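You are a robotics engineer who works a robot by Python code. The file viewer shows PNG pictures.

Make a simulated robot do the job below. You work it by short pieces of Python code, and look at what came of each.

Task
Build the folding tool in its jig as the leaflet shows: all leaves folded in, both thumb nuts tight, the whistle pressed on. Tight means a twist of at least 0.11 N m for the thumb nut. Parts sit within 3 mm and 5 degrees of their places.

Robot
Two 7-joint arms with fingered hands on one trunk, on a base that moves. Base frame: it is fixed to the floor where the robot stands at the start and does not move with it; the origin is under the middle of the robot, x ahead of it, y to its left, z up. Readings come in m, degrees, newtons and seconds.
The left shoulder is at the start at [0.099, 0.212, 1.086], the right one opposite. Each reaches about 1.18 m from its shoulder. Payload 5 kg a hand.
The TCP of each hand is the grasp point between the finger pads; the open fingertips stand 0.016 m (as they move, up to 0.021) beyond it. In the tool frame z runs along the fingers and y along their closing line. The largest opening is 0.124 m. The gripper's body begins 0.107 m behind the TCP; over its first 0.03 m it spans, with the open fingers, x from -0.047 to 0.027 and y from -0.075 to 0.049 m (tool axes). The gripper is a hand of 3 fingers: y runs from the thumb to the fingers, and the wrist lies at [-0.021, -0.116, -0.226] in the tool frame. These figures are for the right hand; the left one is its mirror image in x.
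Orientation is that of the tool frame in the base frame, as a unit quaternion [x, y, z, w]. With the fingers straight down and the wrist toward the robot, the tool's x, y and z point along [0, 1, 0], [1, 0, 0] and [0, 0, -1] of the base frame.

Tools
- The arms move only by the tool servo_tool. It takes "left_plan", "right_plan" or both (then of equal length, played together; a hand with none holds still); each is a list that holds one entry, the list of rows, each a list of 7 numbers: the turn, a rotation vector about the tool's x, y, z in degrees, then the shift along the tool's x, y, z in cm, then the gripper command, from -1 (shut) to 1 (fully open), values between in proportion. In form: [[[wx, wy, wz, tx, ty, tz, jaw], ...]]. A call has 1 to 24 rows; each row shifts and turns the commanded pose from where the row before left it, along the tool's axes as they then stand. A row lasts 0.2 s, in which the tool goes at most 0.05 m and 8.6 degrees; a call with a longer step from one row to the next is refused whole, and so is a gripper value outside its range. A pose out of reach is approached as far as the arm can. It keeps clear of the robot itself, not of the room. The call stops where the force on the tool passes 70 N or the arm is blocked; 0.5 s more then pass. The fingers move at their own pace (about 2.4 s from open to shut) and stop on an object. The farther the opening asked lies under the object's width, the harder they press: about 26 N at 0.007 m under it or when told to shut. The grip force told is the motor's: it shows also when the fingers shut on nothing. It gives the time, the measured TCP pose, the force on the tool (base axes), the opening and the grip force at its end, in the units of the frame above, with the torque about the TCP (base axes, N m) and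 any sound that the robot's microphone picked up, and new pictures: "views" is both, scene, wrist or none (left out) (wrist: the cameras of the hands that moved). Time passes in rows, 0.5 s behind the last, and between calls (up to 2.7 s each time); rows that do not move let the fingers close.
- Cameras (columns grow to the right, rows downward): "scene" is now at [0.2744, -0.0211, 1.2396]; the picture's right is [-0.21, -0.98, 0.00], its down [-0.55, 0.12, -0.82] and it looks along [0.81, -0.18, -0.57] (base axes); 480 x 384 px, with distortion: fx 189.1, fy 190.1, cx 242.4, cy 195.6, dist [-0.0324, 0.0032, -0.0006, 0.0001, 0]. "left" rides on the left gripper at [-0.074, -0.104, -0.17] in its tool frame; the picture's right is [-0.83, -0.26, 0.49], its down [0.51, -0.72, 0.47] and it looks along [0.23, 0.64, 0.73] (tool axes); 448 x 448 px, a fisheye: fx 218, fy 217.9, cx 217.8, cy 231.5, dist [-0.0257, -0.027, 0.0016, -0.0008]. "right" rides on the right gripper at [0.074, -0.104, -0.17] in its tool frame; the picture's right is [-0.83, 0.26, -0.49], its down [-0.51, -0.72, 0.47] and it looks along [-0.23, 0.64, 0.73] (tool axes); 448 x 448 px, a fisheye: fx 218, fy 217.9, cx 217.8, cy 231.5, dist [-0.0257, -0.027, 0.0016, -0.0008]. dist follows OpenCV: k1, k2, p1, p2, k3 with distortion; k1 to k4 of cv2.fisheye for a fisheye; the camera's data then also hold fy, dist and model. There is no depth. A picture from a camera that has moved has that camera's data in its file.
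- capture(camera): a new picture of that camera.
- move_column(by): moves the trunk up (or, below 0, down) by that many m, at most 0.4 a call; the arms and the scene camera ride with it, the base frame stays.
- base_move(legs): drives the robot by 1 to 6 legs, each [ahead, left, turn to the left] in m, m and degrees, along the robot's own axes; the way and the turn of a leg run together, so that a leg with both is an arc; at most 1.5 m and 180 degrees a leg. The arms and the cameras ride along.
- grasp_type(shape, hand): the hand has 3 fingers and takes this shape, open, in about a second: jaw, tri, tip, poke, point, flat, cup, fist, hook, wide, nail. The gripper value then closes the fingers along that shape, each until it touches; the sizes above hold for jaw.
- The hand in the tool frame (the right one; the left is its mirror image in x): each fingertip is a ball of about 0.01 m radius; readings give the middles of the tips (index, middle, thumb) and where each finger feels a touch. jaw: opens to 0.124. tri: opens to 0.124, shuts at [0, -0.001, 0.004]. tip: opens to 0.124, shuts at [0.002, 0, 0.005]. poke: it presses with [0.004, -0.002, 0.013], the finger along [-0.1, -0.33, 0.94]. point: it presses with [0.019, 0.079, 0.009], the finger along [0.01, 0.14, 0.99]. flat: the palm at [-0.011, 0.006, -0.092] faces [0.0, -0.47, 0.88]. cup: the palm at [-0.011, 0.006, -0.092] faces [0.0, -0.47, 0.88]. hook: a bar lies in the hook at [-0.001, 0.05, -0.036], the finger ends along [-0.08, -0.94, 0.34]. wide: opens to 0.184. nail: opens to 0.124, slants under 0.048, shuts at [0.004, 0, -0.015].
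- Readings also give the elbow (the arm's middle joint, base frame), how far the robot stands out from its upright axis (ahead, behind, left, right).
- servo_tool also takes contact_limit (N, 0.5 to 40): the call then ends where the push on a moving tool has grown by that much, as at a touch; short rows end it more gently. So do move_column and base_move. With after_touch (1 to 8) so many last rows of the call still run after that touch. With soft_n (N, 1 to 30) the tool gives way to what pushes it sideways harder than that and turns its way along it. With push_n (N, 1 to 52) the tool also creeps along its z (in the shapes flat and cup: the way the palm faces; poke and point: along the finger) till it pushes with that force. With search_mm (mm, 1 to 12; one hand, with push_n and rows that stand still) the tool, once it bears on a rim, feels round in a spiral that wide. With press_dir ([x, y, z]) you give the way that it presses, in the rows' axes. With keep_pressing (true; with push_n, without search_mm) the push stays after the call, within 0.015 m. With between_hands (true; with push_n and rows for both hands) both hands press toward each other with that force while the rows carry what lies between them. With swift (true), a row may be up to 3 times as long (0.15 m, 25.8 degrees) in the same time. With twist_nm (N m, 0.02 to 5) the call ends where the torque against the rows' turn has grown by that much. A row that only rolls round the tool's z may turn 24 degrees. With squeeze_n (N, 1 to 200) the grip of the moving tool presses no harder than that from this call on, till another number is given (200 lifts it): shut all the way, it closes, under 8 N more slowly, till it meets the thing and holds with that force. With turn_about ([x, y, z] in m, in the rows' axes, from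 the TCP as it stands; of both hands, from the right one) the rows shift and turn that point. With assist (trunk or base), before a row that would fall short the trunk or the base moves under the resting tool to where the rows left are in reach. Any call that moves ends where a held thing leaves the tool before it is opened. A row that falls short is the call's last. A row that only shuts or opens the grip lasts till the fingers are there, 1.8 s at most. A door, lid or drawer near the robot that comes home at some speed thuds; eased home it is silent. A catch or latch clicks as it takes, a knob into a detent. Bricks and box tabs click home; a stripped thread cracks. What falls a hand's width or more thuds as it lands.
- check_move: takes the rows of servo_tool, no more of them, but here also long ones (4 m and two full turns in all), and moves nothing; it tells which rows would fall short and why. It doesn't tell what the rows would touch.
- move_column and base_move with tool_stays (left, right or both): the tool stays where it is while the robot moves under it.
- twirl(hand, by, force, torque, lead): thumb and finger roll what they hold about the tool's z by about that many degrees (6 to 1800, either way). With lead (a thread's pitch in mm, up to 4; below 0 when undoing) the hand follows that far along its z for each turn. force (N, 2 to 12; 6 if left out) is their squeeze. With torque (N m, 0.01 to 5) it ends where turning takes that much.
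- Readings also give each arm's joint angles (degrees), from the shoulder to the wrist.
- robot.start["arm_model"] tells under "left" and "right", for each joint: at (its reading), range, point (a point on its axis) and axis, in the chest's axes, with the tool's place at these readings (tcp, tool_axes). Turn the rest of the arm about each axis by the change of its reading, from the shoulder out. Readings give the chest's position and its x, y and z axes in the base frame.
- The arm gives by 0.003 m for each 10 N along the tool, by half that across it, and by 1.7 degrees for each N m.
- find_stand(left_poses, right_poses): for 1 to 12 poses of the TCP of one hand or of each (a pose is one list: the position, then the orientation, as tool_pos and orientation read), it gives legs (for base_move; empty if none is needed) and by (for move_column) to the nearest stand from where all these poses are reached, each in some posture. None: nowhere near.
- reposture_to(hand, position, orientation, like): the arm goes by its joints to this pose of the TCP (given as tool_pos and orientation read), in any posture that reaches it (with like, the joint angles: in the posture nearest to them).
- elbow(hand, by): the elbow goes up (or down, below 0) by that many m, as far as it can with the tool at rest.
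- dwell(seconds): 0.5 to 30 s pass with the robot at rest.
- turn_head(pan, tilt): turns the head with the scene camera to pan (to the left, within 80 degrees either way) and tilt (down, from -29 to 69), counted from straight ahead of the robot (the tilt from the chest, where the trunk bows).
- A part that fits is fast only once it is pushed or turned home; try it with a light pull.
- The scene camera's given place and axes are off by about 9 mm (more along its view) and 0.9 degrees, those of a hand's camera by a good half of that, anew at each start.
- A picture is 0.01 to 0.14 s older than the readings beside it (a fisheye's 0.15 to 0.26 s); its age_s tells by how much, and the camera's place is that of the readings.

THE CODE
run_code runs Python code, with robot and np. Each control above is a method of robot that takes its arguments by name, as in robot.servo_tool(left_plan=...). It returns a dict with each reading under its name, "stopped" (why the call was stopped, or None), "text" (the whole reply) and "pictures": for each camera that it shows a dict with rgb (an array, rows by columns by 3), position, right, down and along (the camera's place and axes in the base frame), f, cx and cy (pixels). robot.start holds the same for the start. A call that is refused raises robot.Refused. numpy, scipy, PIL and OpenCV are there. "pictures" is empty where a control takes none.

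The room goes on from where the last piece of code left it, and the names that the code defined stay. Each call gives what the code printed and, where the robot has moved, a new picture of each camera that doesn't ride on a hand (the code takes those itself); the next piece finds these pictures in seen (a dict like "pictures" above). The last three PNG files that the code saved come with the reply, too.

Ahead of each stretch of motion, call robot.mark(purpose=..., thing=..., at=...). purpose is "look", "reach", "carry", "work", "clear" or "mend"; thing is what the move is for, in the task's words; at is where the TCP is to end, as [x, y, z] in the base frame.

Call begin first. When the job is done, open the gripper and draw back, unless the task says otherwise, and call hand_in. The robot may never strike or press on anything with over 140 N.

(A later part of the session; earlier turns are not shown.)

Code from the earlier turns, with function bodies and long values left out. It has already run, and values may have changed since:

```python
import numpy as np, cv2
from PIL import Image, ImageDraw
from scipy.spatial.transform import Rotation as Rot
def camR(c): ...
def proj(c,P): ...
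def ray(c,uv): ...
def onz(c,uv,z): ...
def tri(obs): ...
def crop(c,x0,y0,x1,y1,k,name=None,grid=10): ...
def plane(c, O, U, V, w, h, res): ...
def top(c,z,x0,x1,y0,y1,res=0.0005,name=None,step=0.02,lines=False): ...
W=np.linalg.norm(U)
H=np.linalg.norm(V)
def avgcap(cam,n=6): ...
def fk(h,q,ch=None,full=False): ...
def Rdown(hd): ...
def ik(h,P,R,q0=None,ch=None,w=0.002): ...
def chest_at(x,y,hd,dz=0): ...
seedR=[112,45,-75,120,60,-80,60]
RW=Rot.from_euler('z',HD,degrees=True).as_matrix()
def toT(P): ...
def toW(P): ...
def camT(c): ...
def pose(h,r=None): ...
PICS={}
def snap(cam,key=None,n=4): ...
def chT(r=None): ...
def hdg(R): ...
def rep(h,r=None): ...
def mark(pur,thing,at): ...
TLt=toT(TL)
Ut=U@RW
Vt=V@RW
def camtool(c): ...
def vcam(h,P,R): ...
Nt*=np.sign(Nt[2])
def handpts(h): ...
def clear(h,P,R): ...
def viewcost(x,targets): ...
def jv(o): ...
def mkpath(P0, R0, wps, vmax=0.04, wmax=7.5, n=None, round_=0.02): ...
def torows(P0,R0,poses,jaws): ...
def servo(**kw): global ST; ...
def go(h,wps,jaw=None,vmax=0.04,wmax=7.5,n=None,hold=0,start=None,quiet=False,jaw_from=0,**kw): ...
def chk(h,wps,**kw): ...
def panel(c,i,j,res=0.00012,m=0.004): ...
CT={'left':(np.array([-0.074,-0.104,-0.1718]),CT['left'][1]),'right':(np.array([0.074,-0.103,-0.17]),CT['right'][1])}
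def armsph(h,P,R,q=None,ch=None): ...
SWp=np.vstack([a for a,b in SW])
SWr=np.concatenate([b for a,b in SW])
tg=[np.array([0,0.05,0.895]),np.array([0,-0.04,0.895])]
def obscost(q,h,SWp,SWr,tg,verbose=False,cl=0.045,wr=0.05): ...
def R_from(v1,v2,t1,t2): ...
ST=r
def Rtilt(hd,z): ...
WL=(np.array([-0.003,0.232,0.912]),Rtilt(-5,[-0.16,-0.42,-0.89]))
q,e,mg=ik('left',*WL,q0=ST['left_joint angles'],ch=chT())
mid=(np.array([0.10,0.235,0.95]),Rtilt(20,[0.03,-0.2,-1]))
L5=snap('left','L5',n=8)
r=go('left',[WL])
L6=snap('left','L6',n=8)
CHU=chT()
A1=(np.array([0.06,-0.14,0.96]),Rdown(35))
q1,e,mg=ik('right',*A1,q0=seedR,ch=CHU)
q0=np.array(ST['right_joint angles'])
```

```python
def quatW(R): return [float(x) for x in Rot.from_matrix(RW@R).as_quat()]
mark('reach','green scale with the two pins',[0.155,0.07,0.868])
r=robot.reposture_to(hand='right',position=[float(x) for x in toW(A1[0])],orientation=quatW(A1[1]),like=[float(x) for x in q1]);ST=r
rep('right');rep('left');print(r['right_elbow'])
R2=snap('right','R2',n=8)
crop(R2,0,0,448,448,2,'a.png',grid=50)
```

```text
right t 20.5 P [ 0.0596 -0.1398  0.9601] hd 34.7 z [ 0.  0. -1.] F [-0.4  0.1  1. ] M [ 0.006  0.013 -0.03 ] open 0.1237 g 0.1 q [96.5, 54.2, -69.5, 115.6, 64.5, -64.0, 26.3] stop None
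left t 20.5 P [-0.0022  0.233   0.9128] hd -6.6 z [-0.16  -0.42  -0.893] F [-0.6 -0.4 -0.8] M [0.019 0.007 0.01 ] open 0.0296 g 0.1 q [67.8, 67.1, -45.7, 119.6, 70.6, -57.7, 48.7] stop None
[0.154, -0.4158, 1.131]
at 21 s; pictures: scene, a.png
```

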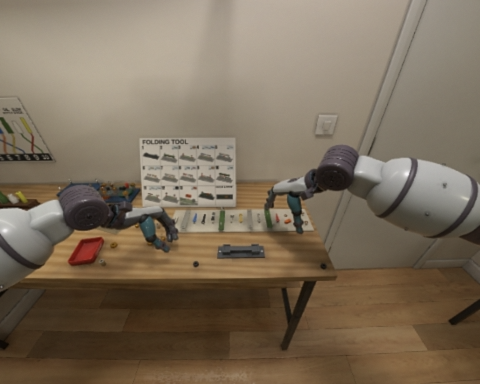

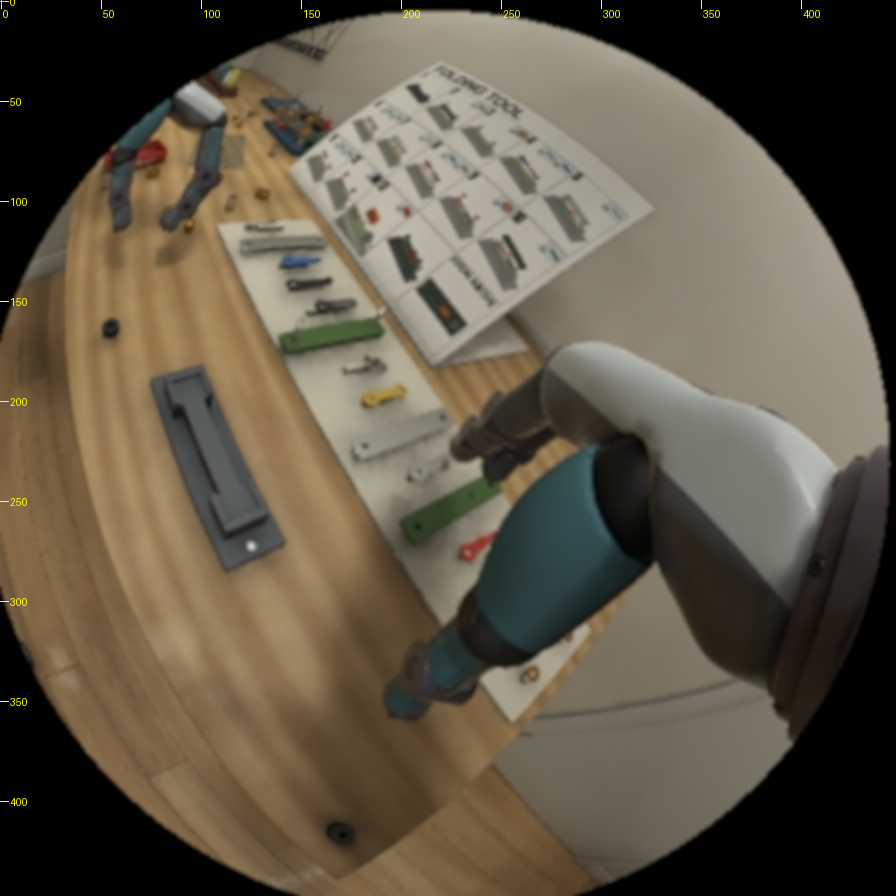

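```python
r=go('right',[(np.array([0.11,-0.03,0.925]),Rdown(65))],jaw=jv(0.032))
R3=snap('right','R3',n=8)
r=go('right',[(np.array([0.155,0.072,0.915]),Rdown(90))]);print(r['right_elbow'],r['right_fingertips'],r['chest position'])
R4=snap('right','R4',n=8);L7=snap('left','L7',n=8)
crop(R3,0,0,448,448,2,'a.png',grid=50);crop(R4,0,0,448,448,2,'b.png',grid=50)
crop(L7,190,60,350,220,6,'c.png')
```

```text
right t 22.4 P [ 0.1098 -0.0304  0.9242] hd 65.1 z [-0.004  0.    -1.   ] F [-0.1 -0.3  0.5] M [ 0.035 -0.008  0.01 ] open 0.0349 g 3.0 q [97.4, 38.8, -71.4, 97.4, 82.0, -60.9, -11.5] stop None
   err mm [-0.2 -0.4 -0.8] deg [0.01 0.23 0.09] rows 7
right t 24.0 P [0.155  0.0729 0.9164] hd 90.2 z [ 0.004  0.003 -1.   ] F [ 0.1 -0.1  0.1] M [ 0.026 -0.011  0.02 ] open 0.0326 g 0.0 q [99.4, 21.6, -70.5, 75.3, 95.0, -69.1, -44.0] stop None
   err mm [-0.   0.9  1.4] deg [ 0.16 -0.2   0.18] rows 6
[0.373, -0.2582, 1.0959] [[0.0082, 0.0255, 0.005], [-0.0151, 0.026, 0.0048], [0.0004, -0.0262, 0.0038]] [0.0823, 0.2382, 1.2405]
at 24 s; pictures: scene, a.png, b.png, c.png
```

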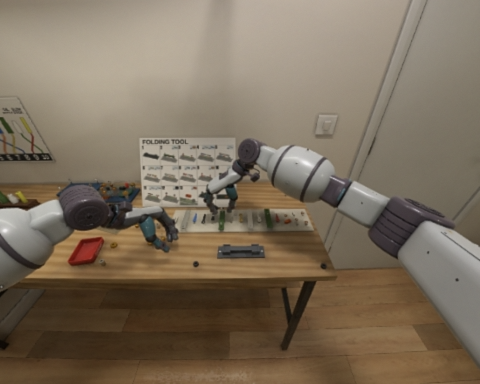

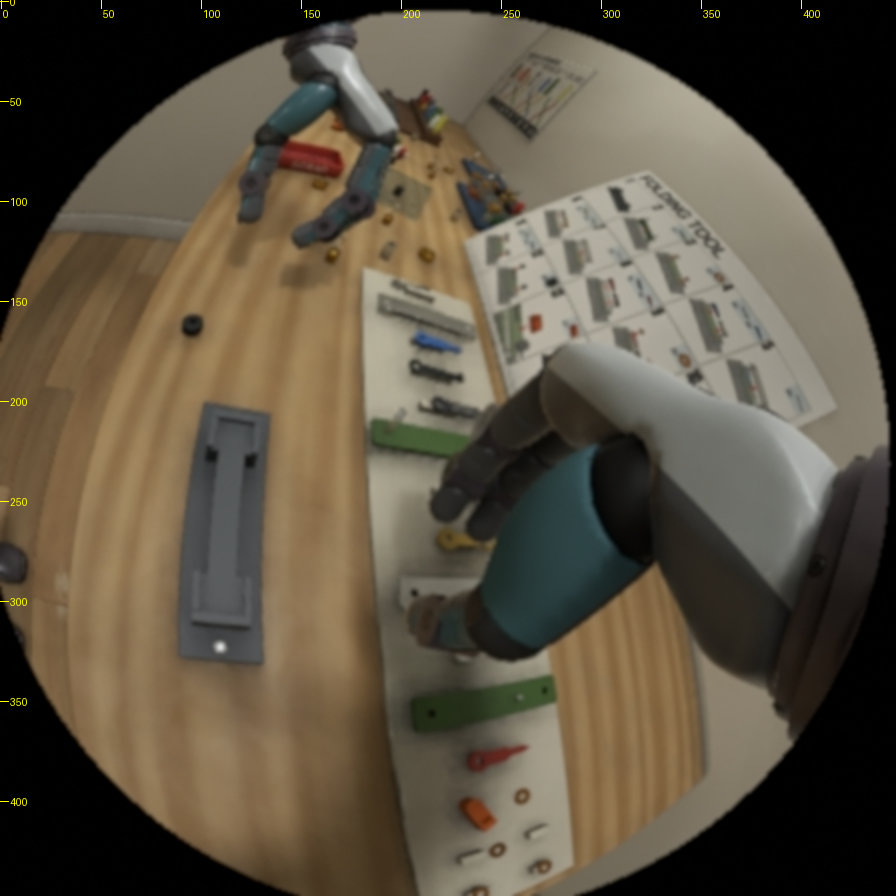

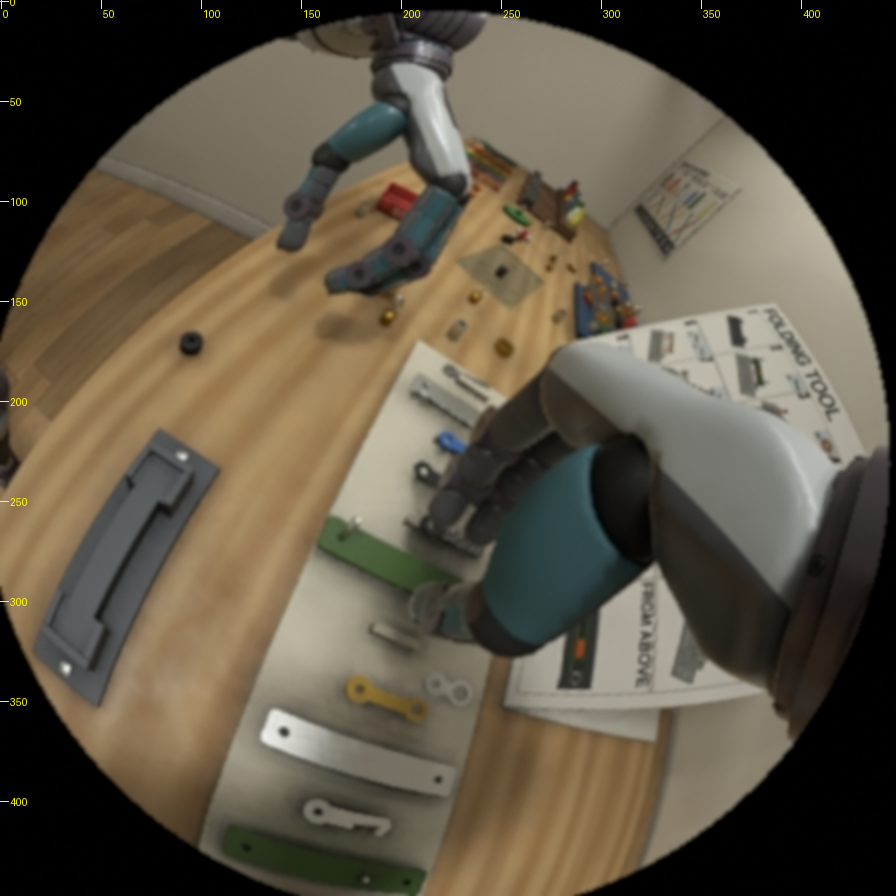

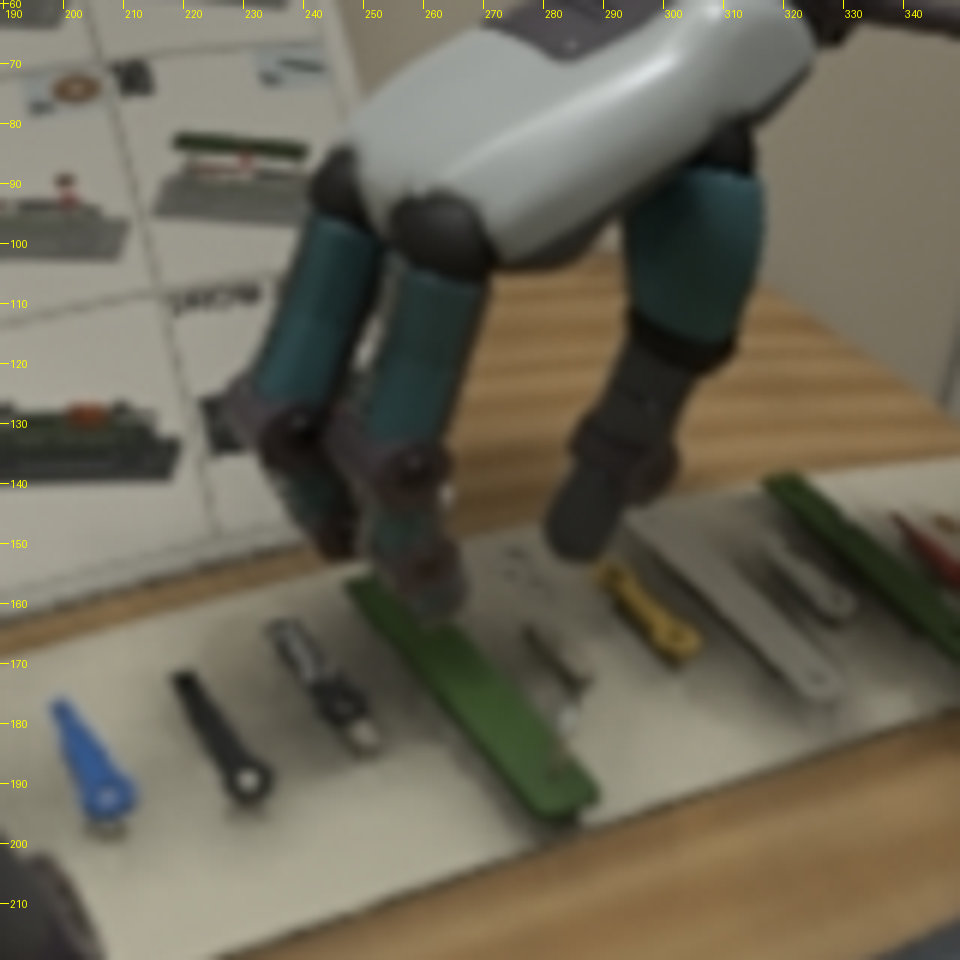

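```python
ims=[top(PICS[k],0.858,0.09,0.24,-0.09,0.14,0.0004,step=0.02) for k in('L0','L1','L3','L5','L6','R2','R3','L7','R4')]
def sheet(ims,nc,name,labels=None):
    w=max(i.width for i in ims);h=max(i.height for i in ims);nr=(len(ims)+nc-1)//nc
    S=Image.new('RGB',(w*nc,h*nr))
    for k,i in enumerate(ims):
        S.paste(i,((k%nc)*w,(k//nc)*h))
        if labels: ImageDraw.Draw(S).text(((k%nc)*w+w//2,(k//nc)*h+h-14),str(labels[k]),fill=(255,0,0))
    S.save(name)
sheet(ims,3,'a.png',('L0','L1','L3','L5','L6','R2','R3','L7','R4'))
crop(R4,100,240,260,448,6,'b.png')
crop(R3,195,325,295,448,9,'c.png')
```

```text
at 24 s; pictures: a.png, b.png, c.png
```

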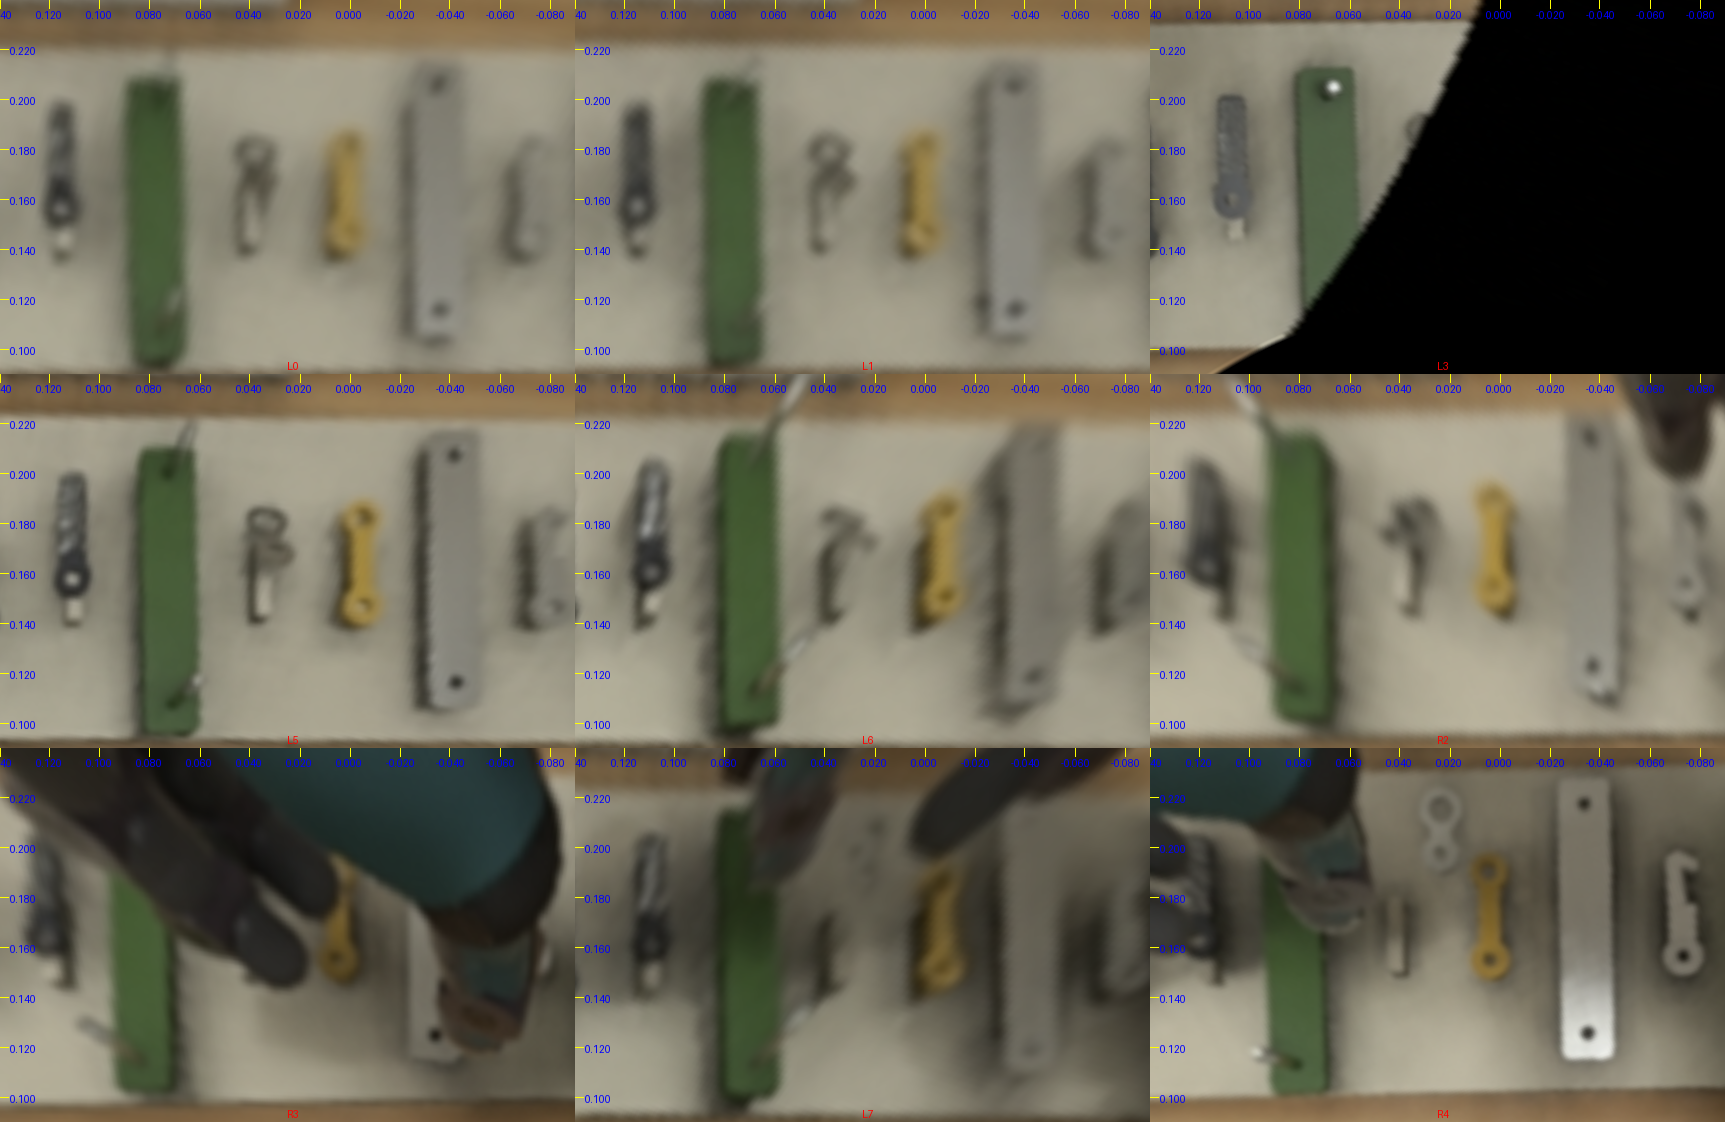

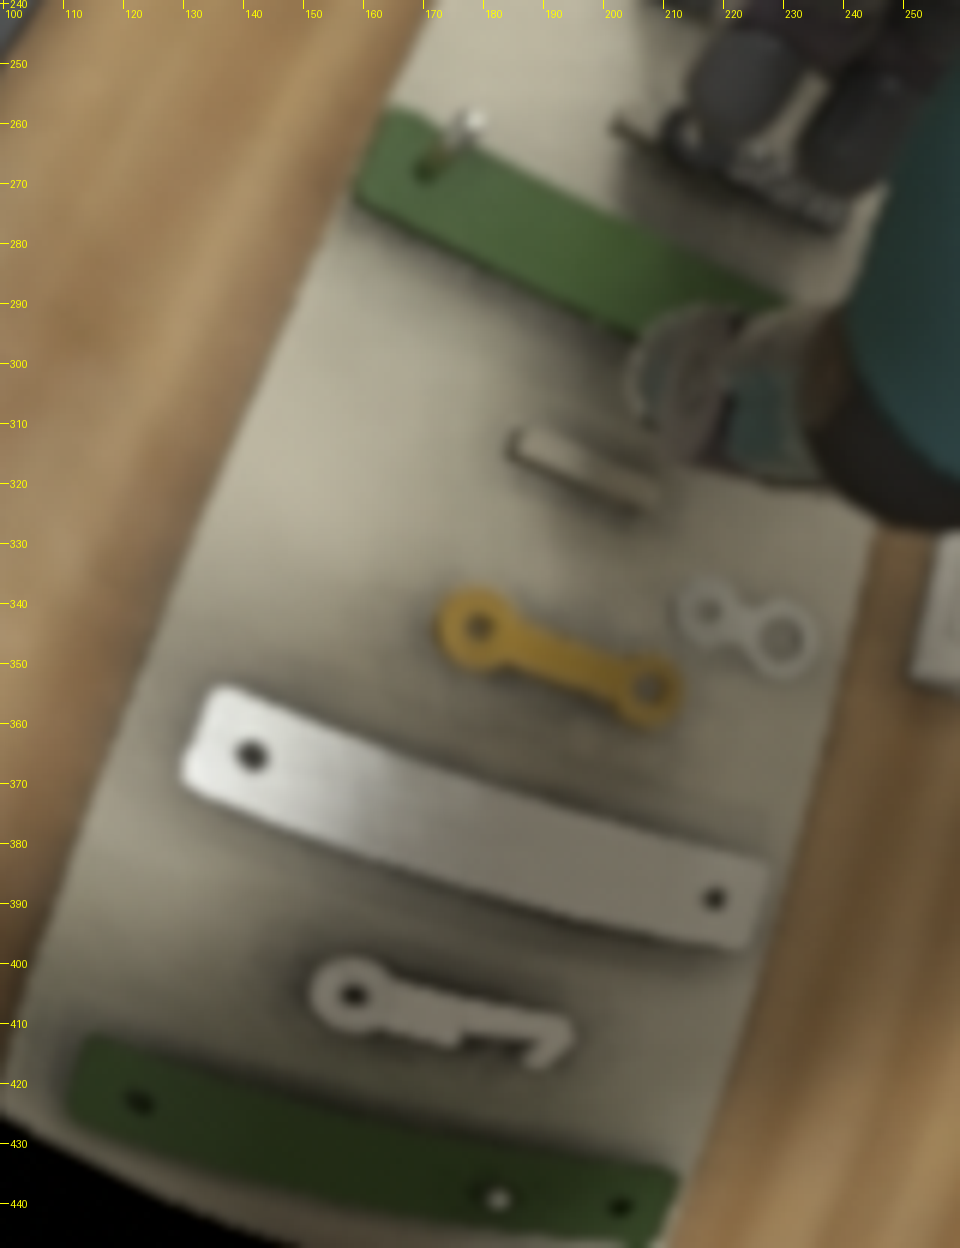

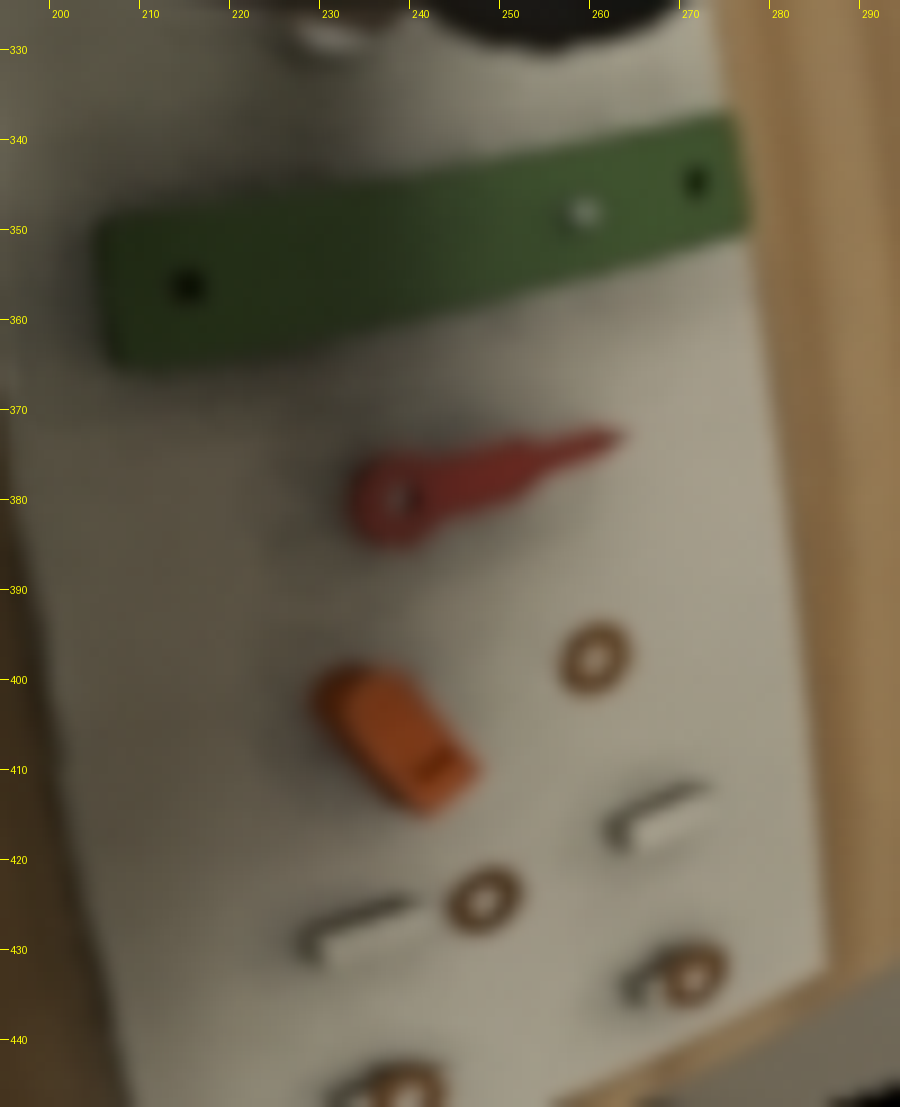

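```python
def gray(c):
    if 'g' not in c: c['g']=c['rgb'][...,1].astype(np.float32)*0.6+c['rgb'][...,0].astype(np.float32)*0.25+c['rgb'][...,2].astype(np.float32)*0.15
    return c['g']
def patch(c,X,U,V,half,res,img=None):
    n=int(round(half/res));u=np.arange(-n,n+1)*res
    P=np.array(X)+u[None,:,None]*np.array(U)+u[:,None,None]*np.array(V)
    uv=proj(c,P).astype(np.float32)
    return cv2.remap(gray(c) if img is None else img,uv[...,0],uv[...,1],cv2.INTER_CUBIC),uv
def resol(c,X,U,V):
    uv=proj(c,[X,X+np.array(U)*.001,X+np.array(V)*.001])
    if uv.min()<0: return 99,99
    sv=np.linalg.svd(np.array([uv[1]-uv[0],uv[2]-uv[0]]))[1];return 1/sv[0],1/sv[1]
def inview(c,uv):
    if c['cam']=='scene': return uv.min()>3 and uv[...,0].max()<476 and uv[...,1].max()<380
    return uv.min()>2 and uv.max()<445 and np.hypot(uv[...,0]-218,uv[...,1]-231.5).max()<221
def match(ca,cb,X,U,V,half,srch,res):
    # where does the patch round X of view ca lie in view cb
    A,uva=patch(ca,X,U,V,half,res);B,uvb=patch(cb,X,U,V,half+srch,res)
    k=int(round(srch/res))
    if not inview(ca,uva) or not inview(cb,uvb[k:-k,k:-k]): return None
    ra,rb=np.mean(resol(ca,X,U,V)),np.mean(resol(cb,X,U,V))
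    sg=np.sqrt(max(rb**2-ra**2,0.01))*0.001*0.9/res
    A=cv2.GaussianBlur(A,(0,0),sg)
    M=cv2.matchTemplate(B,A,cv2.TM_CCOEFF_NORMED);j,i=np.unravel_index(M.argmax(),M.shape)
    if min(i,j)<1 or max(i,j)>M.shape[0]-2: return None
    g=np.array([M[j,i+1]-M[j,i-1],M[j+1,i]-M[j-1,i]])/2
    hxy=(M[j+1,i+1]-M[j+1,i-1]-M[j-1,i+1]+M[j-1,i-1])/4
    Hh=np.array([[M[j,i+1]-2*M[j,i]+M[j,i-1],hxy],[hxy,M[j+1,i]-2*M[j,i]+M[j-1,i]]]);d=-np.linalg.solve(Hh,g)
    if np.abs(d).max()>1.5: return None
    c0=(M.shape[0]-1)/2;o=(np.array([i,j])+d-c0)*res
    return proj(cb,X+o[0]*np.array(U)+o[1]*np.array(V)),M[j,i]
views=['L0','L1','L2','L3','L4','L5','L6','R0','R1','R2','R3','R4']
OBS={};PT={}
# leaflet points
Lf=plane(L5,TLt,Ut,Vt,W,H,0.001)[...,1].astype(np.float32)
cs=cv2.goodFeaturesToTrack(Lf,110,0.02,16,blockSize=13)[:,0]
for n,(u,v) in enumerate(cs):
    if not(12<u<W*1000-12 and 12<v<H*1000-14): continue
    X=TLt+u*.001*Ut+v*.001*Vt;o={'L5':proj(L5,X)}
    for k in views:
        if k=='L5' or resol(PICS[k],X,Ut,Vt)[1]>4.2: continue
        m=match(L5,PICS[k],X,Ut,Vt,0.014,0.012,0.0005)
        if m and m[1]>0.88: o[k]=m[0]
    if len(o)>=3: OBS['lf%d'%n]=o;PT['lf%d'%n]=X
print(len(OBS),{k:sum(k in o for o in OBS.values()) for k in views})
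def blob(c,X,rad,dark=True,srch=0.008,res=0.0002):
    # centre of a round blob of radius rad on the level plane through X
    B,uv=patch(c,X,[0,-1,0],[-1,0,0],srch+2*rad,res)
    n=int(round(1.9*rad/res));u=np.arange(-n,n+1)*res;rr=np.hypot(u[None],u[:,None])
    T=cv2.GaussianBlur((rr<rad).astype(np.float32),(0,0),np.mean(resol(c,X,[1,0,0],[0,1,0]))*0.0008/res)*(-1 if dark else 1)
    M=cv2.matchTemplate(B,T,cv2.TM_CCOEFF_NORMED,mask=(rr<=n*res).astype(np.float32));j,i=np.unravel_index(np.nanargmax(M),M.shape)
    if min(i,j)<1 or max(i,j)>M.shape[0]-2: return None
    dx=-(M[j,i+1]-M[j,i-1])/2/(M[j,i+1]-2*M[j,i]+M[j,i-1]);dy=-(M[j+1,i]-M[j-1,i])/2/(M[j+1,i]-2*M[j,i]+M[j-1,i])
    c0=(M.shape[0]-1)/2;Y=np.array(X)+np.array([-(j+dy-c0),-(i+dx-c0),0])*res
    return proj(c,Y),M[j,i],Y
man={'l1n':{'L3':(202.3,389.3),'L5':(243.2,286.3)},'l1f':{'L2':(393.8,344.3),'L3':(243,333.5),'L5':(243.2,231)},
'l2n':{'R4':(141.3,365.3),'L5':(408,260),'R2':(181,223.5)},'l2f':{'R4':(218.5,389.2),'L5':(394.5,211.5),'R2':(219,209)},
'tsn':{'R3':(215.3,356.2),'R2':(208.2,263),'R4':(122.7,423)},'jsL':{'L6':(319,243.7),'L5':(359.3,357.7),'R4':(90.3,227.5)},'jsR':{'R3':(109.7,323),'R2':(125,272.5),'R4':(32.5,333.7)},
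'nutL':{'L6':(295,294.3),'L5':(302.5,401)},'yel':{'R4':(179.3,343.8),'L5':(390,248),'L6':(302.5,166)},'clip':{'L3':(264.2,405.5),'L5':(297,266),'L6':(230.8,189.5)},'blue':{'L3':(241.5,385.8),'L5':(271,262),'L6':(207.5,192)}}
for k,o in man.items(): print(k,tri([(PICS[v],uv) for v,uv in o.items()]))
```

```text
98 {'L0': 98, 'L1': 82, 'L2': 55, 'L3': 80, 'L4': 79, 'L5': 98, 'L6': 94, 'R0': 18, 'R1': 22, 'R2': 64, 'R3': 58, 'R4': 25}
l1n (array([0.1189, 0.2242, 0.8558]), [array([-0.4, -0.7]), array([0.7, 0.3])])
l1f (array([0.2114, 0.2246, 0.8546]), [array([ 0.1, -0.1]), array([-0.3, -0.4]), array([0.3, 0.3])])
l2n (array([ 0.1231, -0.0362,  0.8544]), [array([-3.4, -0.3]), array([-0.8, -1.9]), array([-0.1, -0.3])])
l2f (array([ 0.2072, -0.0363,  0.864 ]), [array([-5.9,  1.1]), array([-1.3, -1.8]), array([ 0.8, -1.4])])
tsn (array([ 0.1286, -0.1126,  0.8549]), [array([-0.4,  0.9]), array([ 0.5, -0.4]), array([-0.1, -0.7])])
jsL (array([0.003 , 0.0725, 0.8541]), [array([-0.6, -0.5]), array([-1. , -1.8]), array([-3.3, -1. ])])
jsR (array([ 0.0075, -0.0712,  0.8468]), [array([-0.1,  1. ]), array([ 0.4, -0.2]), array([ 0., -1.])])
nutL (array([-0.0461,  0.1459,  0.8569]), [array([0.2, 0. ]), array([-0.2, -0.1])])
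yel (array([0.1459, 0.0013, 0.8663]), [array([-6.3, -0.8]), array([-1.3, -3.1]), array([-0.3, -0.8])])
clip (array([0.1433, 0.1471, 0.8575]), [array([-1.7, -0.7]), array([ 0.7, -1.7]), array([1. , 1.2])])
blue (array([0.1518, 0.1839, 0.8604]), [array([-1.2, -0.8]), array([ 0.3, -1.1]), array([1.1, 0.9])])
at 24 s; pictures: none, as the robot has not moved
```

```python
from scipy.sparse import lil_matrix
spec={'l1n':(.0023,1),'l1f':(.0023,1),'l2n':(.0023,1),'l2f':(.0023,1),'tsn':(.0023,1),'jsL':(.003,0),'jsR':(.003,0),'nutL':(.0025,1)}
for k,o in man.items():
    X=tri([(PICS[v],uv) for v,uv in o.items()])[0];oo={}
    for v,uv in o.items():
        oo[v]=np.array(uv,float)
        if k in spec:
            b=blob(PICS[v],onz(PICS[v],uv,X[2]),spec[k][0],spec[k][1],srch=0.002)
            if b and b[1]>0.7: oo[v]=b[0]
    OBS[k]=oo;PT[k]=X
def adjcam(c,mount,dv=None,mode='cam'):
    c2=dict(c)
    if mode=='cam': o,Rc=c['position'],camR(c)
    else: t,Rm=CT[c['cam']];o,Rc=c['tcp']+c['Rt']@t,c['Rt']@Rm
    o=o+Rc@mount[:3];Rc=Rc@Rot.from_rotvec(mount[3:]).as_matrix()
    if dv is not None:
        dR=Rot.from_rotvec(dv[3:]).as_matrix();o=c['tcp']+dR@(o-c['tcp'])+dv[:3];Rc=dR@Rc
    c2['position']=o;c2['right'],c2['down'],c2['along']=Rc.T;return c2
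def BA(views,mode='cam',sp=0.0005,sr=0.1,m0=None,verbose=True,extra=None):
    names=[k for k,o in OBS.items() if sum(v in views for v in o)>=2];ni={k:i for i,k in enumerate(names)};nv=len(views)
    idx={v:[ni[k] for k in names if v in OBS[k]] for v in views};uvs={v:np.array([OBS[k][v] for k in names if v in OBS[k]]).reshape(-1,2) for v in views}
    wt={v:np.array([1/(0.2 if k.startswith('lf') else 0.25) for k in names if v in OBS[k]]) for v in views}
    def unpack(x): return {'left':x[:6],'right':x[6:12]},x[12:12+6*nv].reshape(-1,6),x[12+6*nv:].reshape(-1,3)
    def f(x):
        M,dv,P=unpack(x);out=[]
        for i,v in enumerate(views):
            c=adjcam(PICS[v],M[PICS[v]['cam']],dv[i],mode);e=((proj(c,P[idx[v]])-uvs[v])*wt[v][:,None]).ravel()
            out.append(np.sign(e)*np.sqrt(2*4*(np.sqrt(1+e*e/4)-1)))
        out.append((dv/np.r_[[sp]*3,[np.radians(sr)]*3]).ravel());out.append(x[:12]/np.tile(np.r_[[0.004]*3,[0.008]*3],2))
        return np.concatenate(out)
    x0=np.r_[np.zeros(12) if m0 is None else m0,np.zeros(6*nv),np.array([PT[k] for k in names]).ravel()]
    nr=len(f(x0));Sp=lil_matrix((nr,len(x0)));r0=0
    for i,v in enumerate(views):
        for j in idx[v]:
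            Sp[r0:r0+2,:12]=1;Sp[r0:r0+2,12+6*i:18+6*i]=1;Sp[r0:r0+2,12+6*nv+3*j:15+6*nv+3*j]=1;r0+=2
    for j in range(6*nv): Sp[r0+j,12+j]=1
    for j in range(12): Sp[r0+6*nv+j,j]=1
    from scipy.optimize._numdiff import approx_derivative,group_columns
    Sp=Sp.tocsr();gr=group_columns(Sp);x=x0
    for it in range(15):
        r_=f(x);J=approx_derivative(f,x,method='2-point',abs_step=1e-7,f0=r_,sparsity=(Sp,gr)).toarray()
        A=J.T@J;dx=-np.linalg.solve(A+1e-3*np.eye(len(x)),J.T@r_);x=x+dx
        if np.abs(dx).max()<2e-6: break
    r_=f(x);M,dv,P=unpack(x);C=np.linalg.inv(A+1e-3*np.eye(len(x)));sd=np.sqrt(np.diag(C))
    if verbose:
        print(mode,'chi2',round(r_@r_),'dof',len(r_)-len(x),'prior',round(np.sum(r_[-12-6*nv:-12]**2)))
        for i,h in enumerate(M): print(h,(M[h][:3]*1000).round(2),np.degrees(M[h][3:]).round(3),'sd',(sd[6*i:6*i+3]*1000).round(2),np.degrees(sd[6*i+3:6*i+6]).round(3))
    return M,dict(zip(views,dv)),dict(zip(names,P))
for mode in('cam','tcp'):
    for sp,sr in((0.00005,0.01),(0.0005,0.1)):
        M,dv,P=BA(views,mode,sp,sr)
    for v in views: print(v,(dv[v][:3]*1000).round(2),np.degrees(dv[v][3:]).round(2))
```

```text
cam chi2 6917 dof 1281 prior 2392
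left [-2.97  0.98 -1.16] [ 0.371  0.377 -0.713] sd [0.16 0.34 0.19] [0.014 0.021 0.015]
right [-5.49 -0.16 -3.45] [-0.282  0.666  0.366] sd [0.35 0.3  0.28] [0.038 0.028 0.02 ]
cam chi2 656 dof 1281 prior 214
left [-1.99  1.99  1.32] [ 0.405  0.267 -0.388] sd [0.6  1.08 0.9 ] [0.066 0.078 0.072]
right [-6.33  0.49 -0.54] [-0.293  0.722  0.253] sd [0.95 0.88 1.02] [0.086 0.079 0.077]
L0 [-0.14 -0.57  0.29] [-0.11 -0.03 -0.13]
L1 [-0.17  0.12  0.28] [-0.09 -0.05 -0.02]
L2 [ 0.45 -1.69  0.5 ] [-0.14  0.12 -0.1 ]
L3 [-1.15  4.04 -0.53] [ 0.12  0.06 -0.45]
L4 [ 1.14 -2.22  0.24] [-0.09  0.09  0.1 ]
L5 [ 0.14  0.42 -0.32] [ 0.19 -0.23  0.24]
L6 [-0.69  0.35 -0.4 ] [0.16 0.18 0.29]
R0 [-0.08  0.09  0.21] [ 0.04 -0.04  0.04]
R1 [-0.29  0.05  0.12] [-0.   -0.01  0.12]
R2 [1.08 0.52 0.38] [-0.   -0.07  0.17]
R3 [ 0.41 -0.55 -0.86] [-0.09 -0.05  0.  ]
R4 [-0.71 -0.56  0.12] [-0.03  0.07 -0.37]
tcp chi2 8213 dof 1281 prior 2338
left [-0.56 -4.14 -3.86] [ 0.444 -0.219 -0.567] sd [0.16 0.34 0.19] [0.014 0.021 0.015]
right [-2.14 -0.36 -5.77] [-0.254  0.81   0.433] sd [0.35 0.31 0.29] [0.039 0.028 0.021]
tcp chi2 736 dof 1281 prior 294
left [-1.07  1.27  0.63] [ 0.567  0.111 -0.247] sd [0.6  1.07 0.9 ] [0.066 0.078 0.072]
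right [-6.14  1.78 -0.72] [-0.281  0.841  0.241] sd [0.95 0.88 1.02] [0.086 0.079 0.077]
L0 [-0.09  0.    0.16] [-0.13  0.    0.07]
L1 [-0.55  0.05  0.6 ] [-0.21 -0.02  0.01]
L2 [ 0.31 -2.79 -0.17] [-0.17  0.2  -0.17]
L3 [-0.28  5.24 -0.14] [ 0.16  0.02 -0.48]
L4 [ 0.52 -2.48 -0.08] [-0.09  0.01  0.01]
L5 [0.66 0.41 0.28] [ 0.37 -0.25  0.22]
L6 [-1.    0.45 -0.59] [0.23 0.15 0.27]
R0 [-0.09 -0.03 -0.12] [-0.07  0.02  0.03]
R1 [-0.1   0.26  0.34] [ 0.11 -0.07  0.1 ]
R2 [ 1.32 -0.12  0.24] [ 0.04 -0.03  0.13]
R3 [ 0.26 -0.17  0.07] [-0.12 -0.14 -0.01]
R4 [-0.96 -0.82 -0.58] [ 0.    0.07 -0.28]
at 24 s; pictures: none, as the robot has not moved
```

```python
def dwell(t=0.5):
    global ST
    ST=robot.dwell(seconds=t);return ST
dwell(0.5);rep('right')
R5=snap('right','R5',n=8);L8=snap('left','L8',n=8)
print(R4['position'],R5['position'],R4['age_s'],R5['age_s'],L6['position'],L7['position'],L8['position'])
for k in('l2n','l2f','jsL','jsR'):
    X=P[k];print(k,blob(R4,X,*spec[k])[0],blob(R5,X,*spec[k])[0],proj(R4,X)-proj(R5,X))
for k in('jsL','nutL'):
    X=P[k];print(k,blob(L6,X,*spec[k])[0],blob(L7,X,*spec[k])[0],blob(L8,X,*spec[k])[0],proj(L6,X)-proj(L8,X),proj(L7,X)-proj(L8,X))
```

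```text
right t 24.5 P [0.1548 0.0728 0.9163] hd 90.0 z [ 0.004  0.003 -1.   ] F [-0.5  0.2  0. ] M [-0.009  0.05   0.   ] open 0.0326 g 0.1 q [99.4, 21.7, -70.5, 75.4, 94.9, -69.0, -43.8] stop None
[ 0.0806 -0.0319  1.0839] [ 0.0801 -0.0317  1.0837] 0.234 0.243 [-0.0829  0.25    1.1103] [-0.0812  0.2483  1.111 ] [-0.0812  0.2485  1.111 ]
l2n [141.6503 365.5749] [138.7975 365.9436] [-0.2037 -0.1472]
l2f [218.6311 389.379 ] [216.2222 390.62  ] [-0.213   0.0096]
jsL [ 90.717  227.6816] [ 89.223 227.037] [ 0.0754 -0.0467]
jsR [ 32.5308 333.8233] [ 30.4443 332.7135] [-0.0426 -0.3112]
jsL [319.0719 243.8316] [318.5039 243.4305] [318.23   243.4854] [ 0.4561 -0.5423] [-0.0199 -0.0034]
nutL [295.1411 294.3154] [295.2777 293.3816] [294.6998 293.7648] [ 0.7775 -0.7631] [-0.0282  0.0345]
at 25 s; pictures: scene
```

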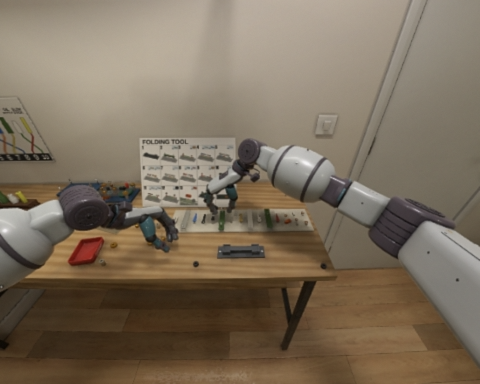

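```python
def addleaf(k,ref='L5'):
    n=0
    for nm,o in OBS.items():
        if not nm.startswith('lf'): continue
        X=P[nm] if nm in P else PT[nm]
        if resol(PICS[k],X,Ut,Vt)[1]>4.2: continue
        Xr=np.array(PICS[ref]['position'])+ray(PICS[ref],o[ref])*((X-PICS[ref]['position'])@Nt)/(ray(PICS[ref],o[ref])@Nt)
        m=match(PICS[ref],PICS[k],Xr,Ut,Vt,0.014,0.012,0.0005)
        if m and m[1]>0.88: o[k]=m[0];n+=1
    return n
print(addleaf('L8'),addleaf('R5'))
for k in('l2n','l2f','jsL','jsR','tsn'): OBS[k]['R5']=blob(R5,onz(R5,OBS[k]['R4']-[2.5,0],P[k][2]),*spec[k],srch=0.003)[0]
for k in('jsL','nutL'): OBS[k]['L8']=blob(L8,onz(L8,OBS[k]['L6'],P[k][2]),*spec[k],srch=0.003)[0]
def nomcam(c):
    t,Rm=CT[c['cam']];o2,R2_=c['tcp']+c['Rt']@t,c['Rt']@Rm
    return (c['position']+o2)/2,Rot.from_matrix([camR(c),R2_]).mean().as_matrix()
def adjcam(c,mount,dv=None,mode='avg'):
    c2=dict(c)
    if mode=='cam': o,Rc=c['position'],camR(c)
    elif mode=='tcp': t,Rm=CT[c['cam']];o,Rc=c['tcp']+c['Rt']@t,c['Rt']@Rm
    else:
        if 'nom' not in c: c['nom']=nomcam(c)
        o,Rc=c['nom']
    o=o+Rc@mount[:3];Rc=Rc@Rot.from_rotvec(mount[3:]).as_matrix()
    if dv is not None:
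        dR=Rot.from_rotvec(dv[3:]).as_matrix();o=c['tcp']+dR@(o-c['tcp'])+dv[:3];Rc=dR@Rc
    c2['position']=o;c2['right'],c2['down'],c2['along']=Rc.T;return c2
LOOSE={'L2','L3','L5','L6','R3','R4'}
from scipy.optimize._numdiff import approx_derivative,group_columns
def BA(views,mode='avg',sp=0.0005,sr=0.1,verbose=True):
    names=[k for k,o in OBS.items() if sum(v in views for v in o)>=2];ni={k:i for i,k in enumerate(names)};nv=len(views)
    idx={v:[ni[k] for k in names if v in OBS[k]] for v in views};uvs={v:np.array([OBS[k][v] for k in names if v in OBS[k]]).reshape(-1,2) for v in views}
    wt={v:np.array([1/(0.15 if k.startswith('lf') else 0.22) for k in names if v in OBS[k]]) for v in views}
    sg=np.array([np.r_[[sp]*3,[np.radians(sr)]*3]*(7 if v in LOOSE else 1) for v in views])
    def unpack(x): return {'left':x[:6],'right':x[6:12]},x[12:12+6*nv].reshape(-1,6),x[12+6*nv:].reshape(-1,3)
    def f(x):
        M,dv,P=unpack(x);out=[]
        for i,v in enumerate(views):
            c=adjcam(PICS[v],M[PICS[v]['cam']],dv[i],mode);e=((proj(c,P[idx[v]])-uvs[v])*wt[v][:,None]).ravel()
            out.append(np.sign(e)*np.sqrt(2*4*(np.sqrt(1+e*e/4)-1)))
        out.append((dv/sg).ravel());out.append(x[:12]/np.tile(np.r_[[0.003]*3,[0.006]*3],2))
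        return np.concatenate(out)
    x0=np.r_[np.zeros(12),np.zeros(6*nv),np.array([PT[k] for k in names]).ravel()]
    nr=len(f(x0));Sp=lil_matrix((nr,len(x0)));r0=0
    for i,v in enumerate(views):
        for j in idx[v]:
            Sp[r0:r0+2,:12]=1;Sp[r0:r0+2,12+6*i:18+6*i]=1;Sp[r0:r0+2,12+6*nv+3*j:15+6*nv+3*j]=1;r0+=2
    for j in range(6*nv): Sp[r0+j,12+j]=1
    for j in range(12): Sp[r0+6*nv+j,j]=1
    Sp=Sp.tocsr();gr=group_columns(Sp);x=x0
    for it in range(25):
        r_=f(x);J=approx_derivative(f,x,method='2-point',abs_step=1e-7,f0=r_,sparsity=(Sp,gr)).toarray()
        A=J.T@J;dx=-np.linalg.solve(A+1e-3*np.eye(len(x)),J.T@r_);x=x+dx
        if np.abs(dx).max()<2e-6: break
    r_=f(x);M,dv,P=unpack(x);C=np.linalg.inv(A+1e-3*np.eye(len(x)));sd=np.sqrt(np.diag(C))
    if verbose:
        print(mode,'chi2',round(r_@r_),'dof',len(r_)-len(x),'prior',round(np.sum(r_[-12-6*nv:-12]**2)))
        for i,h in enumerate(M): print(h,(M[h][:3]*1000).round(2),np.degrees(M[h][3:]).round(3),'sd',(sd[6*i:6*i+3]*1000).round(2),np.degrees(sd[6*i+3:6*i+6]).round(3))
    return M,dict(zip(views,dv)),dict(zip(names,P))
views=['L0','L1','L2','L3','L4','L5','L6','L8','R0','R1','R2','R3','R4','R5']
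for mode in('cam','tcp','avg'):
    M,dv,P=BA(views,mode)
for v in views: print(v,(dv[v][:3]*1000).round(2),np.degrees(dv[v][3:]).round(2))
C={v:adjcam(PICS[v],M[PICS[v]['cam']],dv[v]) for v in views}
for k in man: print(k,P[k],{v:(proj(C[v],P[k])-uv).round(1).tolist() for v,uv in OBS[k].items()})
```

```text
89 24
cam chi2 750 dof 1521 prior 23
left [-0.83  1.15 -0.69] [ 0.273  0.155 -0.492] sd [0.66 1.09 1.01] [0.079 0.087 0.086]
right [-4.12 -0.88 -0.37] [-0.146  0.483  0.023] sd [0.91 0.89 1.12] [0.089 0.083 0.085]
tcp chi2 749 dof 1521 prior 22
left [-0.87  1.43 -0.33] [ 0.418  0.07  -0.413] sd [0.66 1.09 1.01] [0.079 0.087 0.086]
right [-4.69  0.77  0.85] [-0.097  0.54  -0.002] sd [0.91 0.89 1.12] [0.089 0.083 0.085]
avg chi2 743 dof 1521 prior 17
left [-0.85  1.29 -0.51] [ 0.346  0.112 -0.453] sd [0.66 1.09 1.01] [0.079 0.087 0.086]
right [-4.41 -0.06  0.24] [-0.121  0.511  0.01 ] sd [0.91 0.89 1.12] [0.089 0.083 0.085]
L0 [ 0.33 -0.16  0.  ] [-0.02  0.01 -0.01]
L1 [0.13 0.17 0.1 ] [-0.08 -0.03 -0.01]
L2 [-0.5  -0.78  0.88] [-0.02  0.27 -0.12]
L3 [-1.39  7.04 -0.29] [ 0.24  0.02 -0.57]
L4 [ 0.11 -0.04  0.18] [0.03 0.07 0.01]
L5 [ 0.59  1.22 -0.34] [ 0.39 -0.3   0.28]
L6 [-0.44 -0.52 -0.3 ] [0.27 0.16 0.42]
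L8 [-0.59  0.1  -0.21] [-0.02 -0.01  0.05]
R0 [-0.07 -0.02 -0.14] [-0.04  0.04 -0.01]
R1 [-0.17  0.06  0.05] [0.03 0.01 0.05]
R2 [0.61 0.1  0.03] [ 0.06 -0.06  0.  ]
R3 [-0.63 -1.24 -0.79] [-0.04 -0.25 -0.22]
R4 [-1.98 -2.14  0.25] [ 0.01  0.03 -0.61]
R5 [-0.25 -0.27  0.01] [ 0.   -0.07 -0.05]
l1n [0.1187 0.2251 0.863 ] {'L3': [0.0, 0.0], 'L5': [-0.0, -0.0]}
l1f [0.2088 0.2255 0.8628] {'L2': [-0.0, 0.0], 'L3': [0.0, -0.0], 'L5': [0.0, -0.1]}
l2n [ 0.121  -0.0369  0.8565] {'R4': [0.2, -0.1], 'L5': [1.5, 0.7], 'R2': [0.1, 0.3], 'R5': [0.3, -0.1]}
l2f [ 0.2099 -0.0371  0.8614] {'R4': [-0.2, -0.0], 'L5': [-0.3, 0.0], 'R2': [1.6, -0.2], 'R5': [-0.1, 0.0]}
tsn [ 0.1203 -0.1123  0.8645] {'R3': [0.2, 0.2], 'R2': [-0.0, -0.0], 'R4': [-0.0, -0.1], 'R5': [0.0, -0.1]}
jsL [0.0039 0.0725 0.8549] {'L6': [-0.5, -0.2], 'L5': [-0.1, -0.1], 'R4': [-0.8, -0.1], 'R5': [-0.7, -0.0], 'L8': [-0.5, -0.2]}
jsR [ 0.0048 -0.0712  0.8537] {'R3': [-0.2, -0.0], 'R2': [-0.2, -0.3], 'R4': [0.1, 0.2], 'R5': [-0.1, 0.1]}
nutL [-0.0453  0.1454  0.8583] {'L6': [-0.0, -0.1], 'L5': [-0.0, -0.0], 'L8': [0.0, 0.1]}
yel [0.1478 0.0008 0.8647] {'R4': [-0.2, -0.1], 'L5': [-0.4, -1.8], 'L6': [0.5, 0.2]}
clip [0.1422 0.1506 0.862 ] {'L3': [0.0, 0.2], 'L5': [-0.3, -0.8], 'L6': [0.3, 0.3]}
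blue [0.1506 0.187  0.8643] {'L3': [0.1, 0.2], 'L5': [-0.9, -0.2], 'L6': [0.3, 0.0]}
at 25 s; pictures: none, as the robot has not moved
```

```python
def topx(c,z,x0,x1,y0,y1,res,step=0.01,gain=1.0,lines=True):
    c=dict(c);c['rgb']=np.clip(c['rgb'].astype(float)*gain,0,255).astype(np.uint8);return top(c,z,x0,x1,y0,y1,res,step=step,lines=lines)
ks=['R2','R3','R5','L8','L5']
sheet([topx(C[k],0.868,-0.035,0.04,-0.09,0.09,0.0002,gain=2,lines=False) for k in ks],2,'a.png',ks)
ks=['R2','R3','R5','L3','L5','L6']
sheet([topx(C[k],0.864,0.09,0.23,0.02,0.13,0.0002,gain=1.4,lines=False) for k in ks],3,'b.png',ks)
crop(np.clip(R3['rgb']*2.0,0,255).astype(np.uint8),80,190,145,340,8,'c.png')
```

```text
at 25 s; pictures: a.png, b.png, c.png
```

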